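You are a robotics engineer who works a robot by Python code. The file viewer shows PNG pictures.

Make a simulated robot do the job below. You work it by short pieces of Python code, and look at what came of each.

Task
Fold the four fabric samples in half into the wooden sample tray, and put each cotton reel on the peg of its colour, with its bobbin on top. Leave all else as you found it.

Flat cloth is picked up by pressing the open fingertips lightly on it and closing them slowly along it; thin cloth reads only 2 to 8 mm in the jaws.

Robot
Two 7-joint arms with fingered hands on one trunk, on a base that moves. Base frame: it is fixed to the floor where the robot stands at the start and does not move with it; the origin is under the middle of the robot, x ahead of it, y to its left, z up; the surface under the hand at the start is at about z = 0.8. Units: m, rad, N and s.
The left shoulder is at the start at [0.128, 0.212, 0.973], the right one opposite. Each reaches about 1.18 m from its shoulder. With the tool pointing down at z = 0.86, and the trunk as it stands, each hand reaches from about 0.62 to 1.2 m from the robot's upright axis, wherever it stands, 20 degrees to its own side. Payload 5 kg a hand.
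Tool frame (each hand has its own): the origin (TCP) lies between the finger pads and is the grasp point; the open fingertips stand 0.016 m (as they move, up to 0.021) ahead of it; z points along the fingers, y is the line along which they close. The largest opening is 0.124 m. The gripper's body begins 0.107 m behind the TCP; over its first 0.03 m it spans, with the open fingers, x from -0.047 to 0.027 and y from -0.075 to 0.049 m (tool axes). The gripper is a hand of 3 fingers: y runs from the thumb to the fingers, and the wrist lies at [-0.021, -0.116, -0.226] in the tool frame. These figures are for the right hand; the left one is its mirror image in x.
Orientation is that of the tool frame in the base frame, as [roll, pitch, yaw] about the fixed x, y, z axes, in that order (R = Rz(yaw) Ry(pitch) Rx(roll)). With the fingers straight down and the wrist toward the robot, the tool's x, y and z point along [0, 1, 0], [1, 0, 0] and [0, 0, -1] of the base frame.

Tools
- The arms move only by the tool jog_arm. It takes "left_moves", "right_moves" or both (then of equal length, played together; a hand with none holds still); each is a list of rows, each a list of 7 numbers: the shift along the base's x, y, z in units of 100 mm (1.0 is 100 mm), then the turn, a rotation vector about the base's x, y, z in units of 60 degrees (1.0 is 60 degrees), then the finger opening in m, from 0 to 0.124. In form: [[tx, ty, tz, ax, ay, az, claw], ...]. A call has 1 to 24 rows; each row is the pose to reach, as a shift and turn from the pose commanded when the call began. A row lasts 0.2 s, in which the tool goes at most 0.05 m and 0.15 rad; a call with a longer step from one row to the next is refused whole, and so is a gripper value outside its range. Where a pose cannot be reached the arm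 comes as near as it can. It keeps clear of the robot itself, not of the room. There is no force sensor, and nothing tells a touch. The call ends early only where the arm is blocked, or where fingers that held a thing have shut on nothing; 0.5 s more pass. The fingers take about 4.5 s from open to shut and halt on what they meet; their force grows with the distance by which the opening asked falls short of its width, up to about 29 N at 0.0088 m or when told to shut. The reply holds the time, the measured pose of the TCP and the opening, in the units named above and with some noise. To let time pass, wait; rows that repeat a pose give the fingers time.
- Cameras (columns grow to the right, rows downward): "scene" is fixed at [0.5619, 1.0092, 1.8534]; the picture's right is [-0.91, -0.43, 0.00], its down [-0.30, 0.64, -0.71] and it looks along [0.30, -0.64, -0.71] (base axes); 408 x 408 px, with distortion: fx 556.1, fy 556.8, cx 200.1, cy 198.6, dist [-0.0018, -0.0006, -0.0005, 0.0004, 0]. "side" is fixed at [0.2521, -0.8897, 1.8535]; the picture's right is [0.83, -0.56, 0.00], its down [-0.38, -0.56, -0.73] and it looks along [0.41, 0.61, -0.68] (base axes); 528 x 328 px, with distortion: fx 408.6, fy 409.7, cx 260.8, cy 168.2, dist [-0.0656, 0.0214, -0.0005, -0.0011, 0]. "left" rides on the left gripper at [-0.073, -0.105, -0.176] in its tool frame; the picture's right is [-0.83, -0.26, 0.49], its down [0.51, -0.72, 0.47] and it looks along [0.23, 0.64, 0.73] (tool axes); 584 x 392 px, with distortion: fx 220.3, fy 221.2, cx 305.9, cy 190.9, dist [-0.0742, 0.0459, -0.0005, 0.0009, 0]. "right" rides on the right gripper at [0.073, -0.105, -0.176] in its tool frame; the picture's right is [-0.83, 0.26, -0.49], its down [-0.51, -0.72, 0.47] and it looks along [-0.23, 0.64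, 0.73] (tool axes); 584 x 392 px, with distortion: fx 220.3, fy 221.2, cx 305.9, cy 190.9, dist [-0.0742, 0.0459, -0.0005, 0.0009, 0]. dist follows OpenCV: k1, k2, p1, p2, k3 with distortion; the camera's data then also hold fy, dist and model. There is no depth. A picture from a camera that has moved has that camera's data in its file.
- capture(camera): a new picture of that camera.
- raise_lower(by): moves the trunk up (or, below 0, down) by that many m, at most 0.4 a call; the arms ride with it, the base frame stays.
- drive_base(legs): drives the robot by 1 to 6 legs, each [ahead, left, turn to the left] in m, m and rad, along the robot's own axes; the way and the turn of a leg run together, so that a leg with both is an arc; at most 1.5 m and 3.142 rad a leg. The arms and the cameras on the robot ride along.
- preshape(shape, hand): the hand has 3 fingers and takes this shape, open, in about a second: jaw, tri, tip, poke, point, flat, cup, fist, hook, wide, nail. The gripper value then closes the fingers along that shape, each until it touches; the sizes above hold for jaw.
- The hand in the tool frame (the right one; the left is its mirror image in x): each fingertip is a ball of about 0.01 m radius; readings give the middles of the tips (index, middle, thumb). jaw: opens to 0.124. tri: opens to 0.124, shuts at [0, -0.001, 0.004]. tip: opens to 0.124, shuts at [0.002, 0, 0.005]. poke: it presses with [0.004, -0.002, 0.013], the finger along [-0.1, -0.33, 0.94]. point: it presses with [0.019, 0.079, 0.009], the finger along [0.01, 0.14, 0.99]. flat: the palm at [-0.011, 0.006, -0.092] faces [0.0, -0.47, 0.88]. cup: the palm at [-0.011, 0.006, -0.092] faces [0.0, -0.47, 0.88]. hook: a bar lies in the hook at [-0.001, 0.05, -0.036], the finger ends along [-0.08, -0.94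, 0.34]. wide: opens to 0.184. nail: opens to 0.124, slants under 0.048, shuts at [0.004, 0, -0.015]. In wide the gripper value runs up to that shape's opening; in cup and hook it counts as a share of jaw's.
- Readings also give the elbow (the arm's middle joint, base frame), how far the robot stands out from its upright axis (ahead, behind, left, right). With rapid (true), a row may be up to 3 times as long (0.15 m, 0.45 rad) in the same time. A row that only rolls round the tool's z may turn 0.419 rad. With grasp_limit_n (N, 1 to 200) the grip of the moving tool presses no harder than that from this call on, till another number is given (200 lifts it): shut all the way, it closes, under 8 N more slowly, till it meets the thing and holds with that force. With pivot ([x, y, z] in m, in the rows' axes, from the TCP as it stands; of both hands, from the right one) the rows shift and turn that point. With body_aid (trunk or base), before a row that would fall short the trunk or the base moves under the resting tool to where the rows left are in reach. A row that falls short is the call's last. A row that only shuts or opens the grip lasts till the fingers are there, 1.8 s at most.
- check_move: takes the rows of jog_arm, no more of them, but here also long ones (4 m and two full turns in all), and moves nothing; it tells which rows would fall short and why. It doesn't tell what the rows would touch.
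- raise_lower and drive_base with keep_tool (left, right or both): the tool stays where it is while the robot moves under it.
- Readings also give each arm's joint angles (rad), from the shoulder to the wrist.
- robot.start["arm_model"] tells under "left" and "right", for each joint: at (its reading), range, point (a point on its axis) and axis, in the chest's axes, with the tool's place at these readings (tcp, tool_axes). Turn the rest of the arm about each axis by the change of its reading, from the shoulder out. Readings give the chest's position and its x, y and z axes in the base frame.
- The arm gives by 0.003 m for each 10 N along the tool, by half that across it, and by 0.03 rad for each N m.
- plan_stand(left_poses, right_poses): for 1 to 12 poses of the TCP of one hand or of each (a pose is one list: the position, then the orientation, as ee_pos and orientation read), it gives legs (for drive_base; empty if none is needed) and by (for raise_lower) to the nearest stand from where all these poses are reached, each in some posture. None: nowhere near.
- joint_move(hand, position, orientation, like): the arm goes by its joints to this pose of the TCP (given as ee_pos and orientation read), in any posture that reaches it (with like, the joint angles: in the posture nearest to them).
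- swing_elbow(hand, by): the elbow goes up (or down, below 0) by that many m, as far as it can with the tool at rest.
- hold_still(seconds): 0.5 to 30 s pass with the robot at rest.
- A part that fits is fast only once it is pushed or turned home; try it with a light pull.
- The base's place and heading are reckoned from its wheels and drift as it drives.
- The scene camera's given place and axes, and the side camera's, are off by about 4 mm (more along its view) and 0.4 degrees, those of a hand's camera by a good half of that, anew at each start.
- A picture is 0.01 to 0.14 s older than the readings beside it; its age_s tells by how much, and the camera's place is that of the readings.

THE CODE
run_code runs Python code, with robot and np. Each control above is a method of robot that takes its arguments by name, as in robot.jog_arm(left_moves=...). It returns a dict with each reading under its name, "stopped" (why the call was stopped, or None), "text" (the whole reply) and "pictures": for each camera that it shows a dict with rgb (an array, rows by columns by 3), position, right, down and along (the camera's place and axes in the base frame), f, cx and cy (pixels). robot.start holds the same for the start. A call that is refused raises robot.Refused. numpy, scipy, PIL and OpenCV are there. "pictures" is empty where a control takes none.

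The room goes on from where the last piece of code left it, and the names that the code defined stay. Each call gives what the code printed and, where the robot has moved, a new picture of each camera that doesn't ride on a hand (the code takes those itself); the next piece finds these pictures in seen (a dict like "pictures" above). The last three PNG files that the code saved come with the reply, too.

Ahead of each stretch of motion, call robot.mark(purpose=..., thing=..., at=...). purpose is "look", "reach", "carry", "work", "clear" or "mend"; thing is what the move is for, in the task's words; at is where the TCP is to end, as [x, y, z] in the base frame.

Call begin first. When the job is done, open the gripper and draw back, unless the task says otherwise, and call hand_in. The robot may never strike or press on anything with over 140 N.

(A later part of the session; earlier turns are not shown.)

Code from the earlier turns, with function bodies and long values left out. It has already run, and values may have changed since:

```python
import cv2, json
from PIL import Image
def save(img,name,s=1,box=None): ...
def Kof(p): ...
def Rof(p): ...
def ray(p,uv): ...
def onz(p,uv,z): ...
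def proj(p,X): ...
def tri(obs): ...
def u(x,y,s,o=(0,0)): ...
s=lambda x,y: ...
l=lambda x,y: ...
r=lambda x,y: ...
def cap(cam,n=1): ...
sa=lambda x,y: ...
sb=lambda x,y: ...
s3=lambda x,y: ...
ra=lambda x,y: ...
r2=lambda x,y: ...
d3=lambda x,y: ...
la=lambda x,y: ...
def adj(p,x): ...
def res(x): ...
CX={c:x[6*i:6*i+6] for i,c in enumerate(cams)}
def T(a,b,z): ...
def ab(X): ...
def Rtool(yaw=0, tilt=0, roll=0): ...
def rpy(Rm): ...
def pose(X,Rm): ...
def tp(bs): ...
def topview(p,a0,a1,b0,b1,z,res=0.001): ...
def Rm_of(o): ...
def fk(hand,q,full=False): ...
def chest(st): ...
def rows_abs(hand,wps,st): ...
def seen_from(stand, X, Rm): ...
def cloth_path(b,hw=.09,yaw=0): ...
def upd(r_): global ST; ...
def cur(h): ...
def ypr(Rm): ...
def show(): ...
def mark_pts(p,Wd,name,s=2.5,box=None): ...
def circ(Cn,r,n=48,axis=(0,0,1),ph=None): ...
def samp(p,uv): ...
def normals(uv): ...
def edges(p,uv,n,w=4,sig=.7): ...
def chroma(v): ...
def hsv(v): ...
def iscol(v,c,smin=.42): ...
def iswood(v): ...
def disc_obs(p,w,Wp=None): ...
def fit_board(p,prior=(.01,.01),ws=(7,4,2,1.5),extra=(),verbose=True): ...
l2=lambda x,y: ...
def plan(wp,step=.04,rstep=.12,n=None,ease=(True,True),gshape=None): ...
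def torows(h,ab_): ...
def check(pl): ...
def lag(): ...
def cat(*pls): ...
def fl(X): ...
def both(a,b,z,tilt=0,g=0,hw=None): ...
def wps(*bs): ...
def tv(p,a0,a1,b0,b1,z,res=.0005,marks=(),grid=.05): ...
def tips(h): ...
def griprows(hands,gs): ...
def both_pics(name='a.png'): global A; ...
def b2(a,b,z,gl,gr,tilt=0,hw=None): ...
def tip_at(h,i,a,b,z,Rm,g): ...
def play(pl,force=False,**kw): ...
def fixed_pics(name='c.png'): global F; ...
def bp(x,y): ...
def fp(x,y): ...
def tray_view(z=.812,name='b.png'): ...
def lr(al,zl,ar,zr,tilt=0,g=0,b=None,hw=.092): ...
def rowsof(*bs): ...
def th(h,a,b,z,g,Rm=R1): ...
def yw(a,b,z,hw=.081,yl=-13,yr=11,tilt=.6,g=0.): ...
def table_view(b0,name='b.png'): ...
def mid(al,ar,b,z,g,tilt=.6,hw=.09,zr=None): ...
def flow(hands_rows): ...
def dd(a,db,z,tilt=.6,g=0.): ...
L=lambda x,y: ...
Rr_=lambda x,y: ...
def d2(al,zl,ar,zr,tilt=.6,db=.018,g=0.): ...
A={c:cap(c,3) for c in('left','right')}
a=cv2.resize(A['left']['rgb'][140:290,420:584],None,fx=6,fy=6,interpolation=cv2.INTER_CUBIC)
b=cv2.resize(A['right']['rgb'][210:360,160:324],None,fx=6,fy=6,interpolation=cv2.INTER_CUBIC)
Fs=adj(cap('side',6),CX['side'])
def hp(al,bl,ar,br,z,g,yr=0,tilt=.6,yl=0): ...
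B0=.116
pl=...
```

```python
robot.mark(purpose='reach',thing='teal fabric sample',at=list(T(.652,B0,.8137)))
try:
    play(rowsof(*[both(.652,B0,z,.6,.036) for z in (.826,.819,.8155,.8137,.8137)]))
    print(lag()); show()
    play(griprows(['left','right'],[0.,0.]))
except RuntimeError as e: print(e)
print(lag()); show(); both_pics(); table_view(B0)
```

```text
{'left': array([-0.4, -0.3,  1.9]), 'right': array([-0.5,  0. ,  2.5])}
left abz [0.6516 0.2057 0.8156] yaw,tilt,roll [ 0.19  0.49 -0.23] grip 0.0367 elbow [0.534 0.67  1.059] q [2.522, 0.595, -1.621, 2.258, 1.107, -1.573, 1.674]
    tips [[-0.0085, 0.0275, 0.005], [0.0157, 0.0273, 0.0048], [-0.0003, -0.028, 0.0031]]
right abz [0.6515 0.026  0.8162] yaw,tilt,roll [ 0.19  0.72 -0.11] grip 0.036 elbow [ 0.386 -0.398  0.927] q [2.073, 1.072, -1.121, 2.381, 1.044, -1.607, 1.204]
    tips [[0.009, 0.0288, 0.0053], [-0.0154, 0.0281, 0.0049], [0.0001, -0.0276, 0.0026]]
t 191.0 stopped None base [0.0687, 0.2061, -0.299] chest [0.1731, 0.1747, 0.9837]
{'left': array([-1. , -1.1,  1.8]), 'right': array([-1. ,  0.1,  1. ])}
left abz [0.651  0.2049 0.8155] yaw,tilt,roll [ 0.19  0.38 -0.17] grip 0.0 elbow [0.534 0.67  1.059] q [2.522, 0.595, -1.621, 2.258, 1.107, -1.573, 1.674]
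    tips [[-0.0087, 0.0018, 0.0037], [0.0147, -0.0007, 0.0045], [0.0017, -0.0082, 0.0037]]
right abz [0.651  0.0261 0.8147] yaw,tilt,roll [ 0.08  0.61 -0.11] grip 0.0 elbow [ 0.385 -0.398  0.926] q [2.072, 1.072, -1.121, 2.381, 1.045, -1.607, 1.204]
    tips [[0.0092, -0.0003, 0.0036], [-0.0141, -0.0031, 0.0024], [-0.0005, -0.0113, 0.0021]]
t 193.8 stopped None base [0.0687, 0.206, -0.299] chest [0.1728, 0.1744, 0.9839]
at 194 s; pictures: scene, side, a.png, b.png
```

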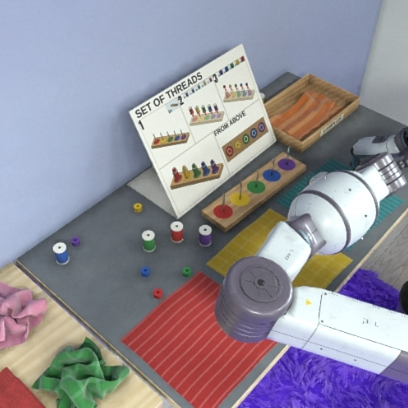

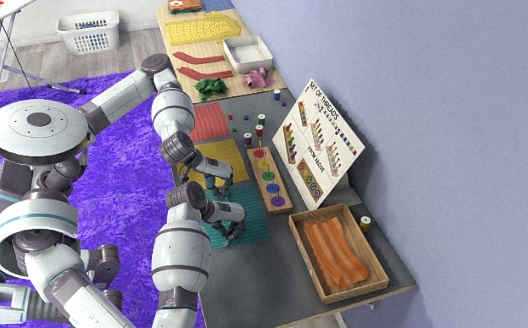

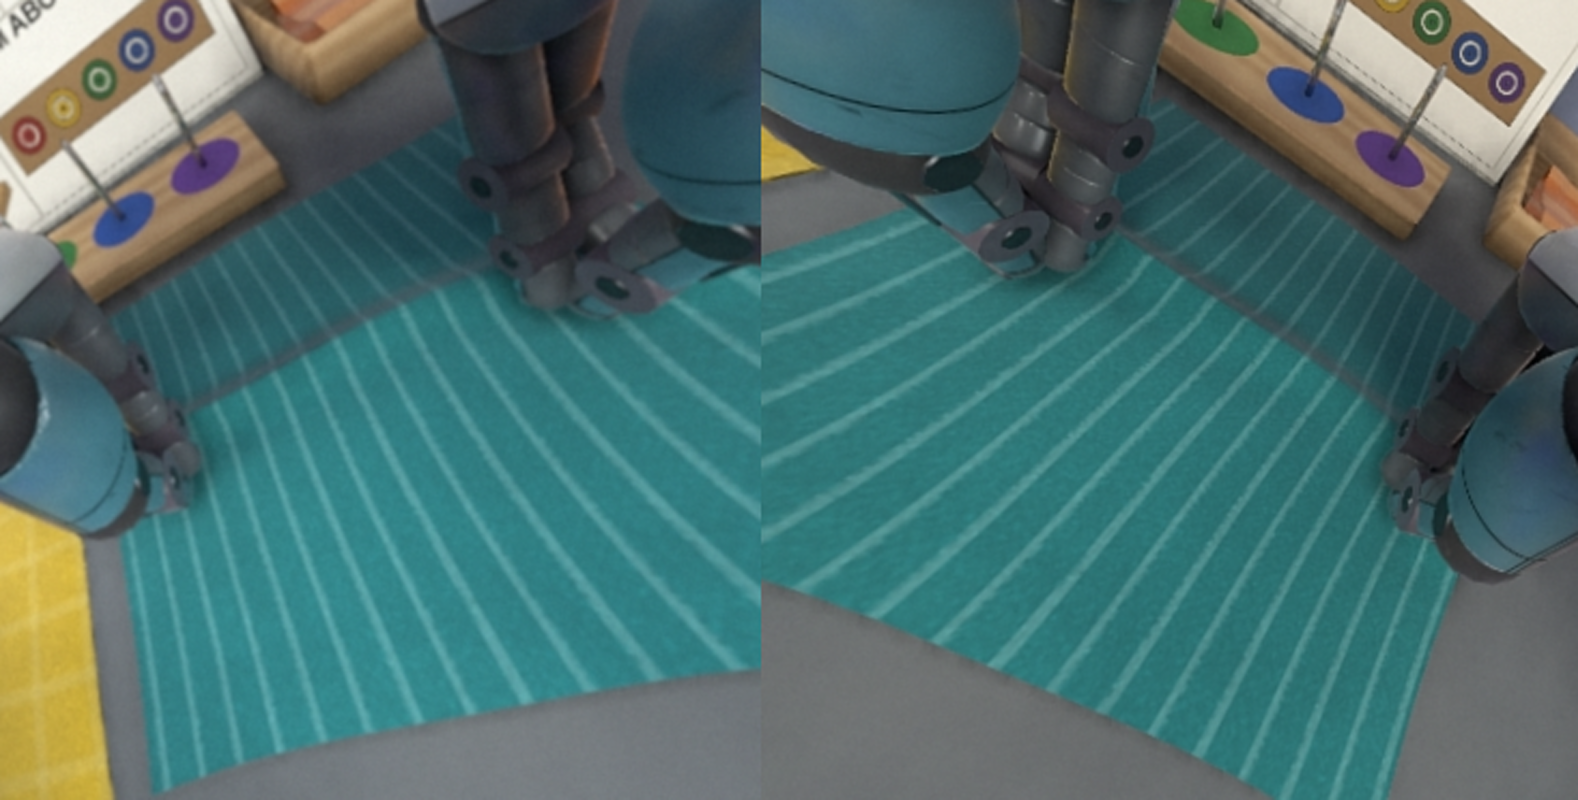

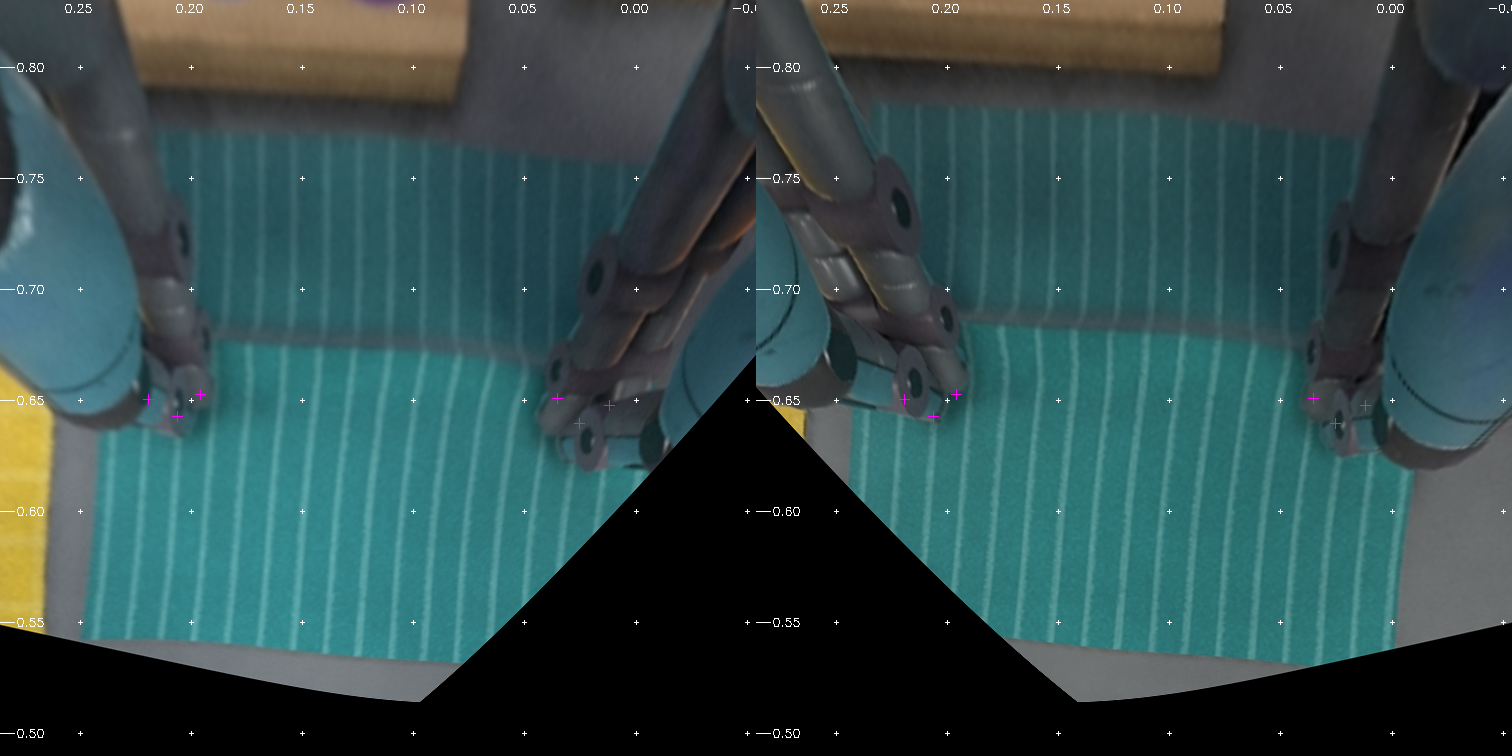

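```python
robot.mark(purpose='mend',thing='teal fabric sample',at=list(T(.66,B0,.8137)))
try:
    play(rowsof(mid(.652,.652,B0,.822,0.),mid(.653,.652,B0,.831,.01),mid(.655,.653,B0,.836,.02),mid(.658,.654,B0,.838,.034),mid(.660,.655,B0,.838,.034),mid(.661,.655,B0,.838,.034)))
except RuntimeError as e: print(e)
show(); both_pics(); table_view(B0)
Fs=adj(cap('side',6),CX['side']); save(Fs['rgb'],'e.png',12,(180,170,285,260))
```

```text
left abz [0.6614 0.206  0.8372] yaw,tilt,roll [ 0.19  0.49 -0.11] grip 0.0336 elbow [0.531 0.67  1.068] q [2.538, 0.597, -1.593, 2.231, 1.138, -1.578, 1.635]
    tips [[-0.0072, 0.0268, 0.0047], [0.0147, 0.0265, 0.0055], [0.0009, -0.0272, 0.0031]]
right abz [0.655  0.0257 0.838 ] yaw,tilt,roll [0.19 0.61 0.  ] grip 0.0336 elbow [ 0.39  -0.395  0.938] q [2.112, 1.061, -1.107, 2.361, 1.089, -1.628, 1.192]
    tips [[0.0074, 0.0262, 0.0051], [-0.015, 0.0269, 0.0049], [-0.0002, -0.0279, 0.0024]]
t 195.5 stopped None base [0.0687, 0.2061, -0.299] chest [0.1733, 0.1747, 0.9849]
at 196 s; pictures: scene, side, a.png, b.png, e.png
```

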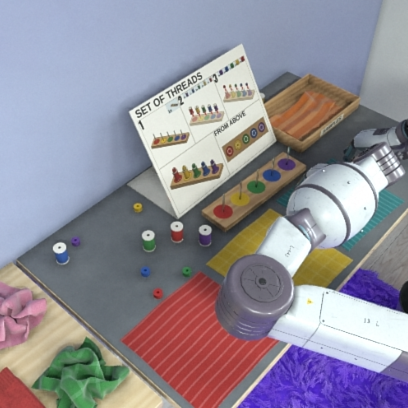

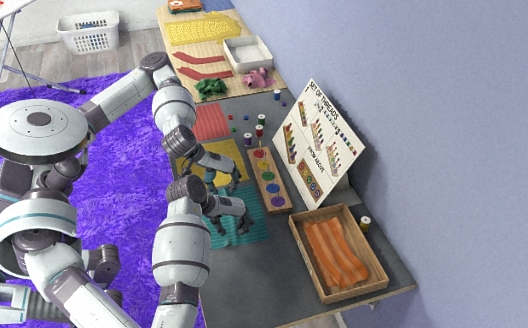

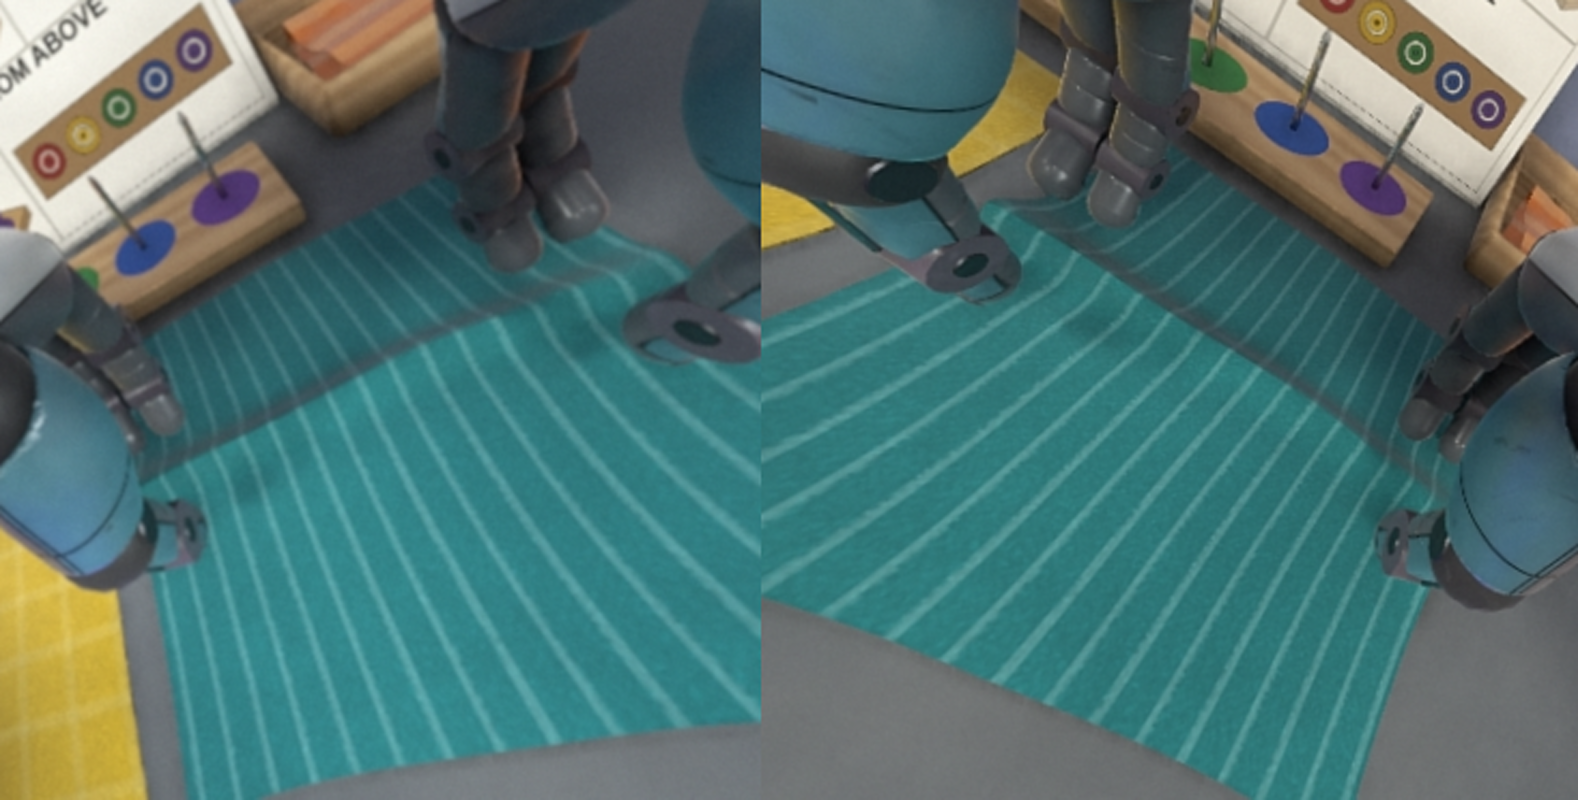

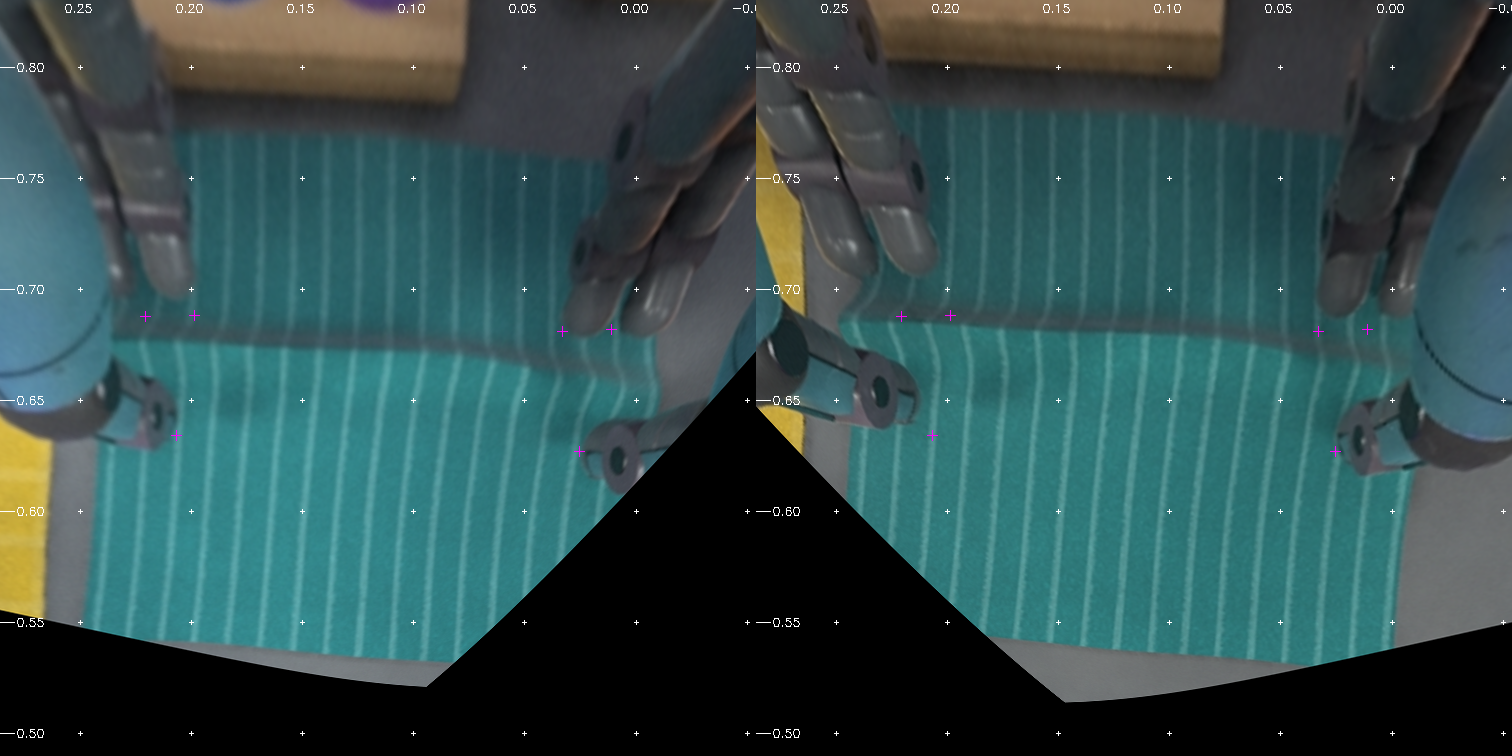

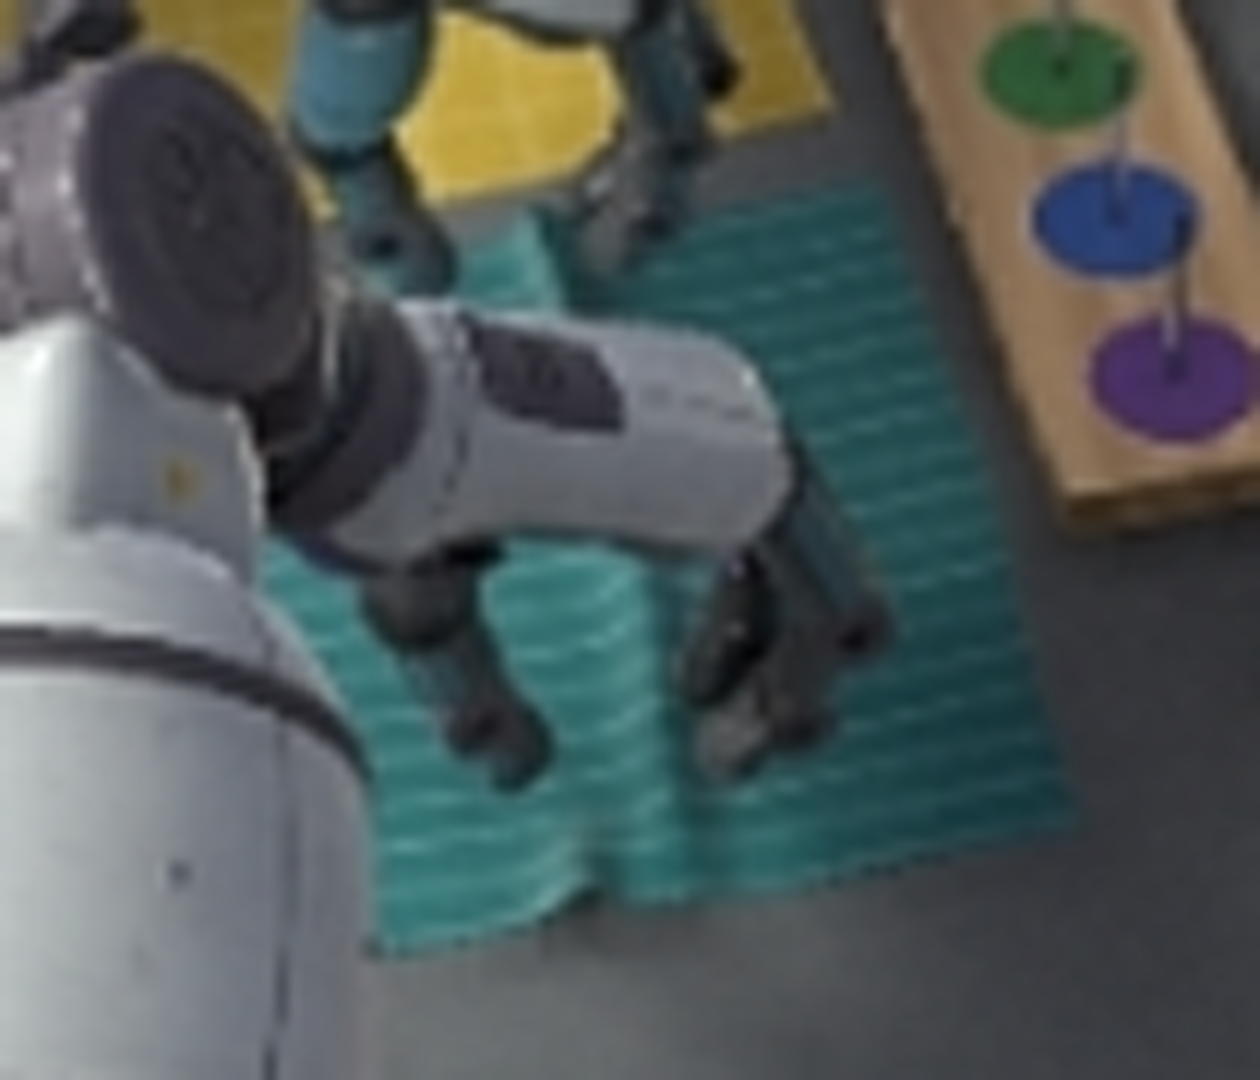

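```python
def pp(z,g): return {'left':(T(.665,.206,z),Rtool(0,.3),g),'right':(T(.654,.030,z),Rtool(0,.6),g)}
robot.mark(purpose='reach',thing='teal fabric sample',at=list(T(.66,B0,.8137)))
try:
    play(rowsof(*[pp(z,.034) for z in (.829,.820,.8155,.8135,.8135)]))
    print(lag()); show(); both_pics('d.png')
    play(griprows(['left','right'],[0.,0.]))
except RuntimeError as e: print(e)
print(lag()); show(); both_pics(); table_view(B0)
```

```text
{'left': array([-0.2, -1. ,  2. ]), 'right': array([-0.5, -0. ,  2.5])}
left abz [0.6648 0.205  0.8155] yaw,tilt,roll [ 0.19  0.49 -0.17] grip 0.0343 elbow [0.535 0.669 1.057] q [2.519, 0.595, -1.625, 2.229, 1.101, -1.557, 1.648]
    tips [[-0.0072, 0.0268, 0.0047], [0.0147, 0.0265, 0.0055], [-0.0001, -0.0268, 0.0026]]
right abz [0.6535 0.03   0.816 ] yaw,tilt,roll [ 0.19  0.61 -0.11] grip 0.0339 elbow [ 0.39  -0.394  0.927] q [2.077, 1.059, -1.126, 2.375, 1.044, -1.613, 1.21]
    tips [[0.0081, 0.027, 0.0057], [-0.015, 0.0269, 0.0049], [-0.0002, -0.0279, 0.0024]]
t 196.7 stopped None base [0.0687, 0.2061, -0.299] chest [0.1729, 0.1749, 0.9839]
{'left': array([ 0.7, -0.6,  3.5]), 'right': array([-1.8,  0.4,  3.1])}
left abz [0.6657 0.2054 0.817 ] yaw,tilt,roll [ 0.31  0.78 -0.29] grip 0.0 elbow [0.535 0.67  1.058] q [2.52, 0.595, -1.623, 2.229, 1.096, -1.557, 1.651]
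    tips [[-0.0099, 0.0035, 0.0055], [0.0151, -0.0016, 0.0031], [-0.001, -0.0105, 0.0041]]
right abz [0.6522 0.0304 0.8166] yaw,tilt,roll [ 0.19  0.61 -0.11] grip 0.0 elbow [ 0.39  -0.394  0.927] q [2.079, 1.059, -1.126, 2.377, 1.045, -1.614, 1.21]
    tips [[0.0079, 0.0056, 0.0051], [-0.0156, 0.0009, 0.0038], [-0.0002, -0.0127, 0.0044]]
t 199.5 stopped None base [0.0687, 0.2061, -0.299] chest [0.1725, 0.1751, 0.9838]
at 200 s; pictures: scene, side, d.png, a.png, b.png
```

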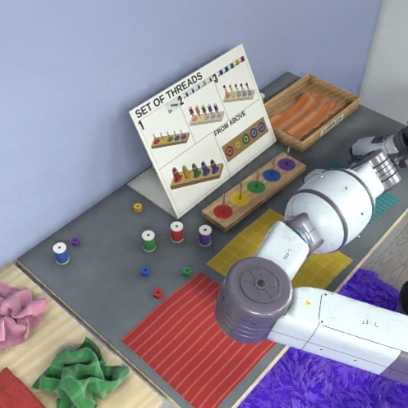

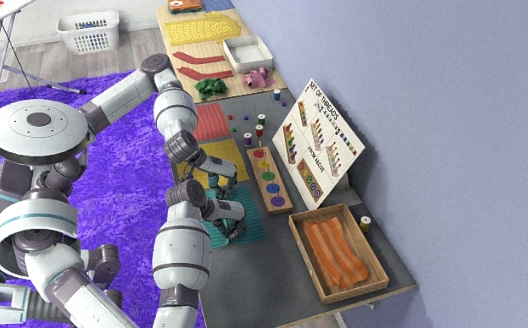

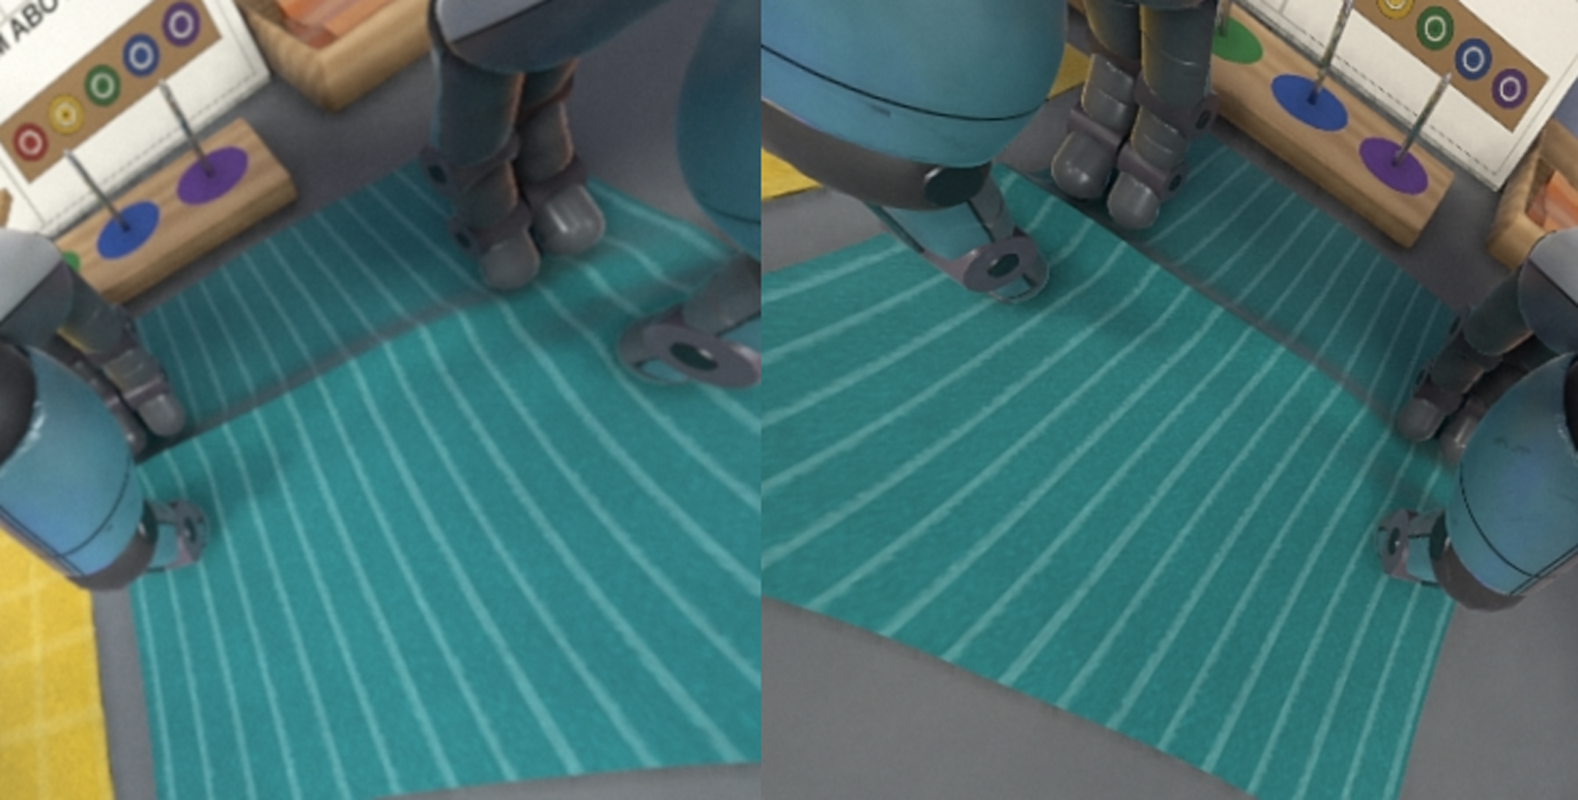

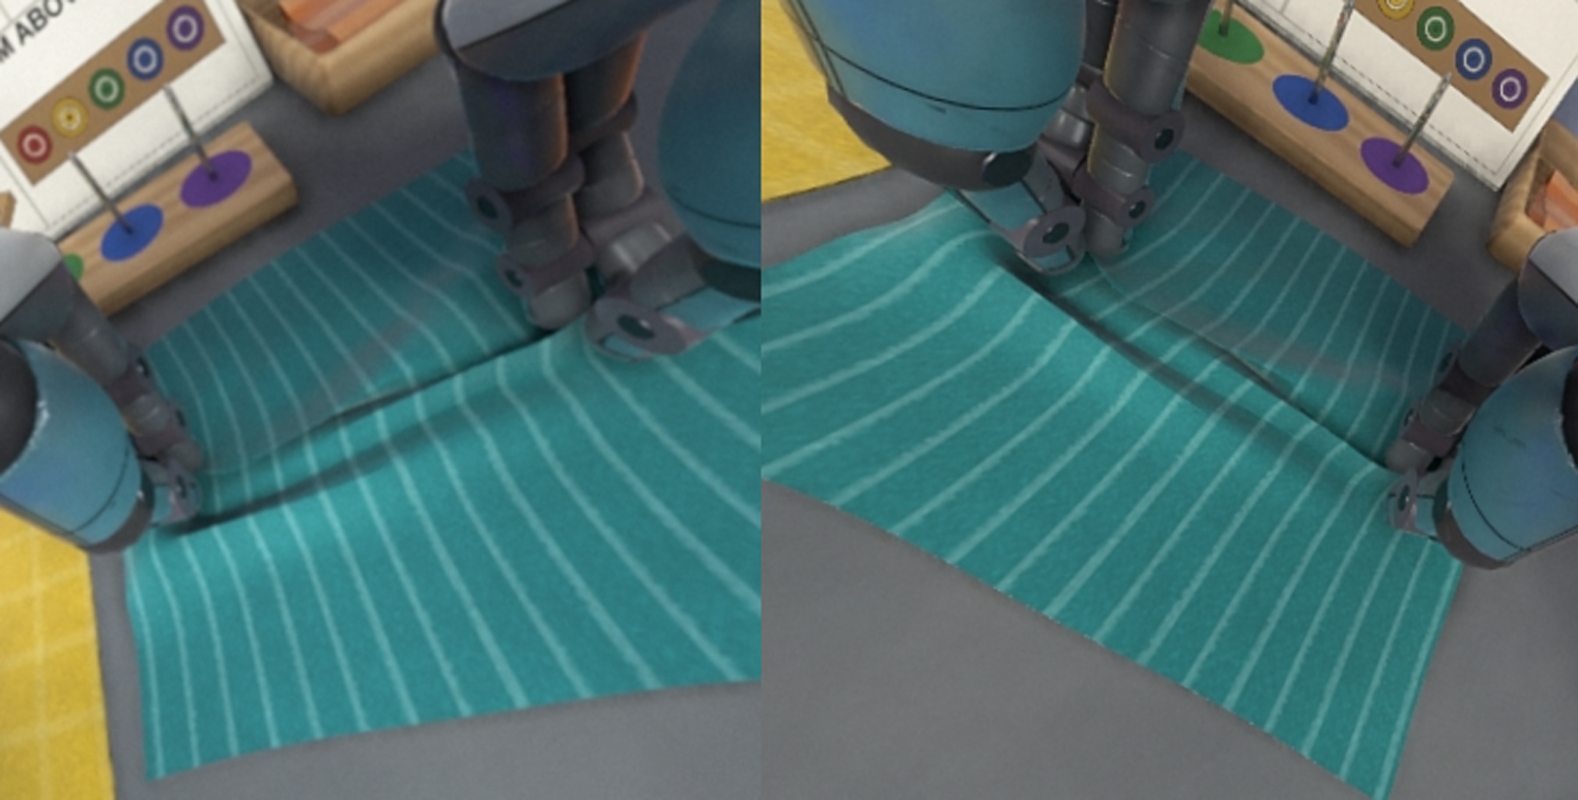

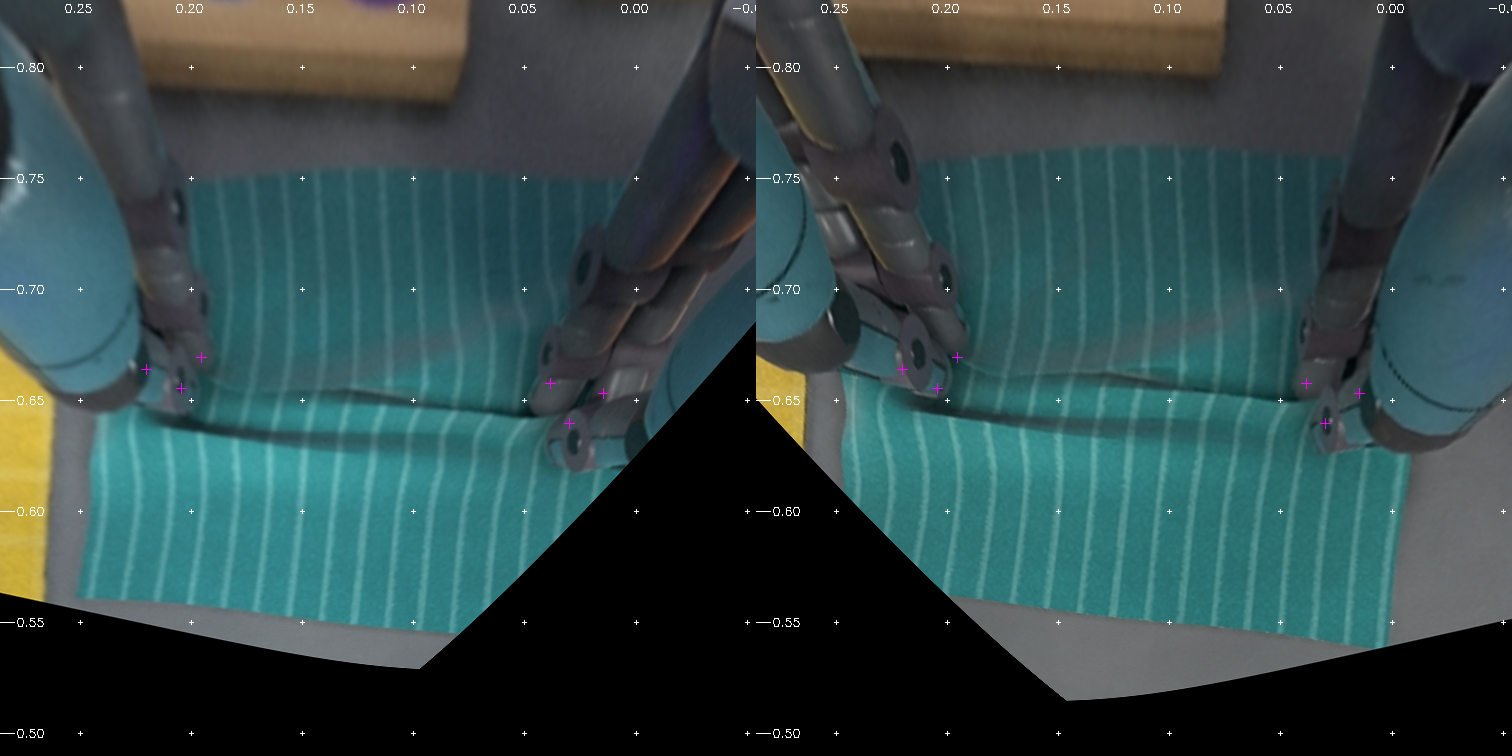

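```python
robot.mark(purpose='carry',thing='teal fabric sample',at=list(T(.66,B0,.84)))
try:
    play(rowsof(*[pp(z,0.) for z in (.817,.821,.827,.834,.84)]))
except RuntimeError as e: print(e)
print(lag()); show(); both_pics(); table_view(B0)
Fs=adj(cap('side',6),CX['side']); save(Fs['rgb'],'e.png',12,(180,170,285,260))
```

```text
{'left': array([ 0.2, -0.4, -0.2]), 'right': array([-0.2, -0.1, -0.3])}
left abz [0.6652 0.2056 0.8398] yaw,tilt,roll [ 0.19  0.61 -0.06] grip 0.0 elbow [0.532 0.669 1.069] q [2.539, 0.595, -1.593, 2.218, 1.14, -1.574, 1.628]
    tips [[-0.0087, 0.0029, 0.0044], [0.0147, 0.001, 0.0041], [0.0016, -0.008, 0.0029]]
right abz [0.6538 0.0299 0.8397] yaw,tilt,roll [0.08 0.61 0.  ] grip 0.0 elbow [ 0.394 -0.392  0.939] q [2.115, 1.052, -1.108, 2.363, 1.089, -1.637, 1.201]
    tips [[0.0084, 0.007, 0.006], [-0.0148, -0.0028, 0.0003], [0.0004, -0.0114, 0.0046]]
t 201.1 stopped None base [0.0687, 0.2061, -0.299] chest [0.173, 0.1746, 0.9854]
at 204 s; pictures: scene, side, a.png, b.png, e.png
```

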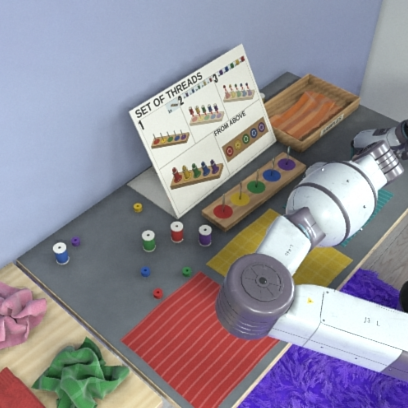

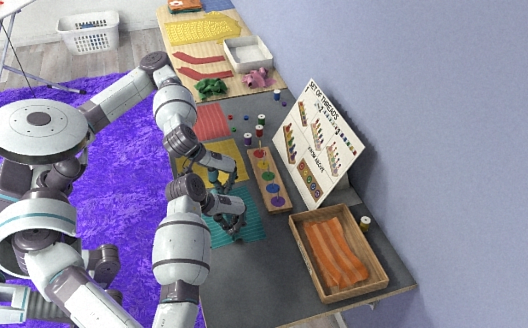

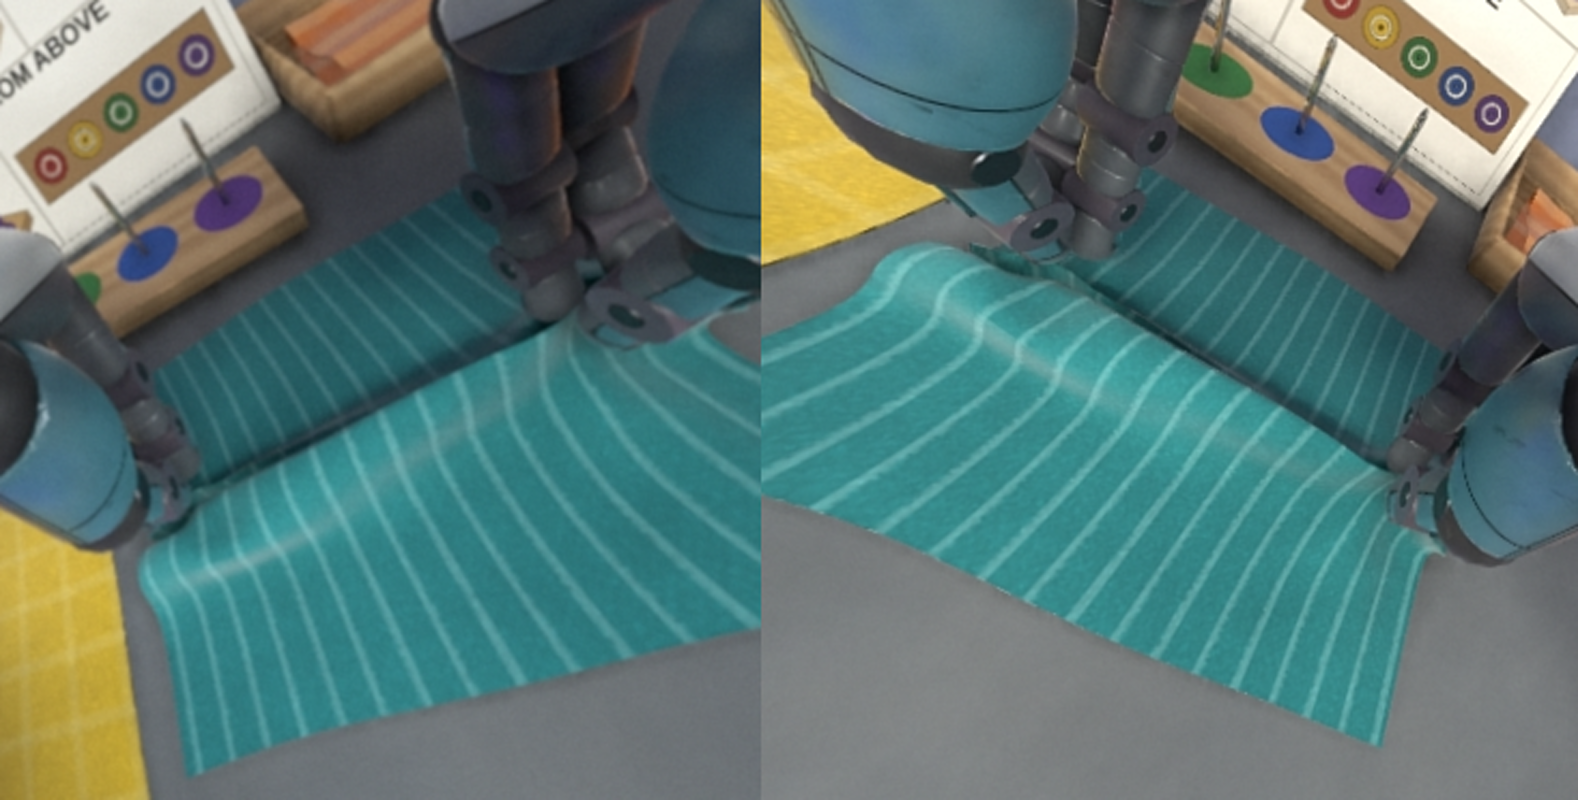

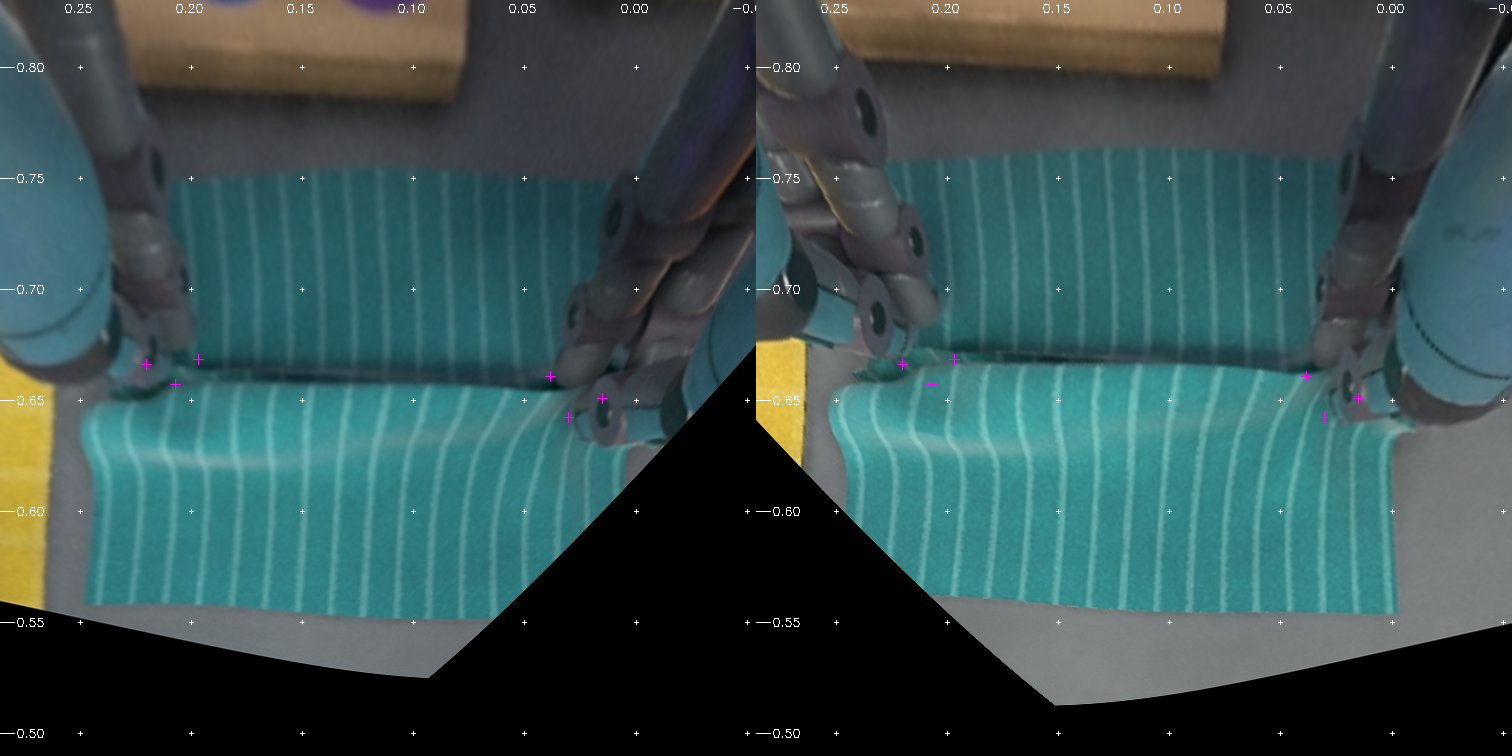

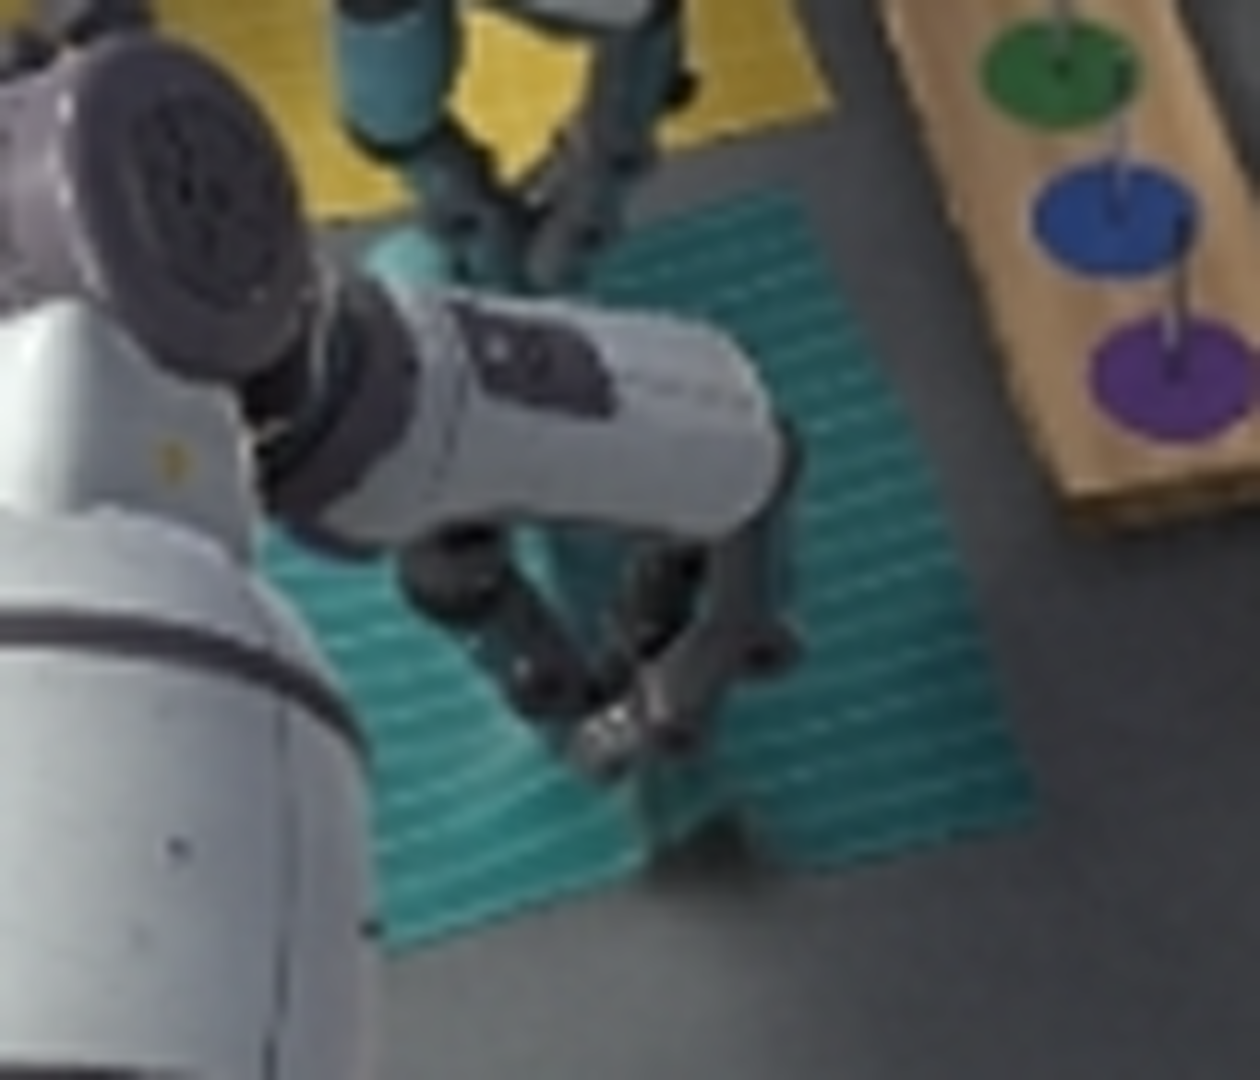

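```python
def p2(al,zl,gl,ar,zr,bl=.206,br=.030,tl=.6): return {'left':(T(al,bl,zl),Rtool(0,tl),gl),'right':(T(ar,br,zr),Rtool(0,.6),0.)}
robot.mark(purpose='mend',thing='teal fabric sample',at=list(T(.655,.206,.87)))
try:
    play(plan(wps(p2(.66,.858,.02,.654,.862,br=.028),p2(.655,.872,.034,.654,.885,br=.026)),n=7))
except RuntimeError as e: print(e)
print(lag()); show(); both_pics(); table_view(B0)
Fs=adj(cap('side',6),CX['side']); save(Fs['rgb'],'e.png',12,(180,170,285,260))
```

```text
{'left': array([-0.3, -0.4, -1. ]), 'right': array([-0.2,  0.1, -0.5])}
left abz [0.6547 0.2056 0.871 ] yaw,tilt,roll [ 0.19  0.61 -0.06] grip 0.0343 elbow [0.527 0.67  1.088] q [2.585, 0.597, -1.559, 2.225, 1.206, -1.6, 1.623]
    tips [[-0.0094, 0.0266, 0.0049], [0.0158, 0.0258, 0.0051], [0.0001, -0.0284, 0.0028]]
right abz [0.6538 0.0261 0.8845] yaw,tilt,roll [0.08 0.61 0.  ] grip 0.0 elbow [ 0.401 -0.389  0.955] q [2.178, 1.037, -1.056, 2.334, 1.176, -1.691, 1.173]
    tips [[0.0101, 0.0077, 0.0065], [-0.0147, -0.0052, 0.0], [0.0008, -0.0076, 0.0025]]
t 205.7 stopped None base [0.0687, 0.2061, -0.299] chest [0.1733, 0.1745, 0.9849]
at 208 s; pictures: scene, side, a.png, b.png, e.png
```

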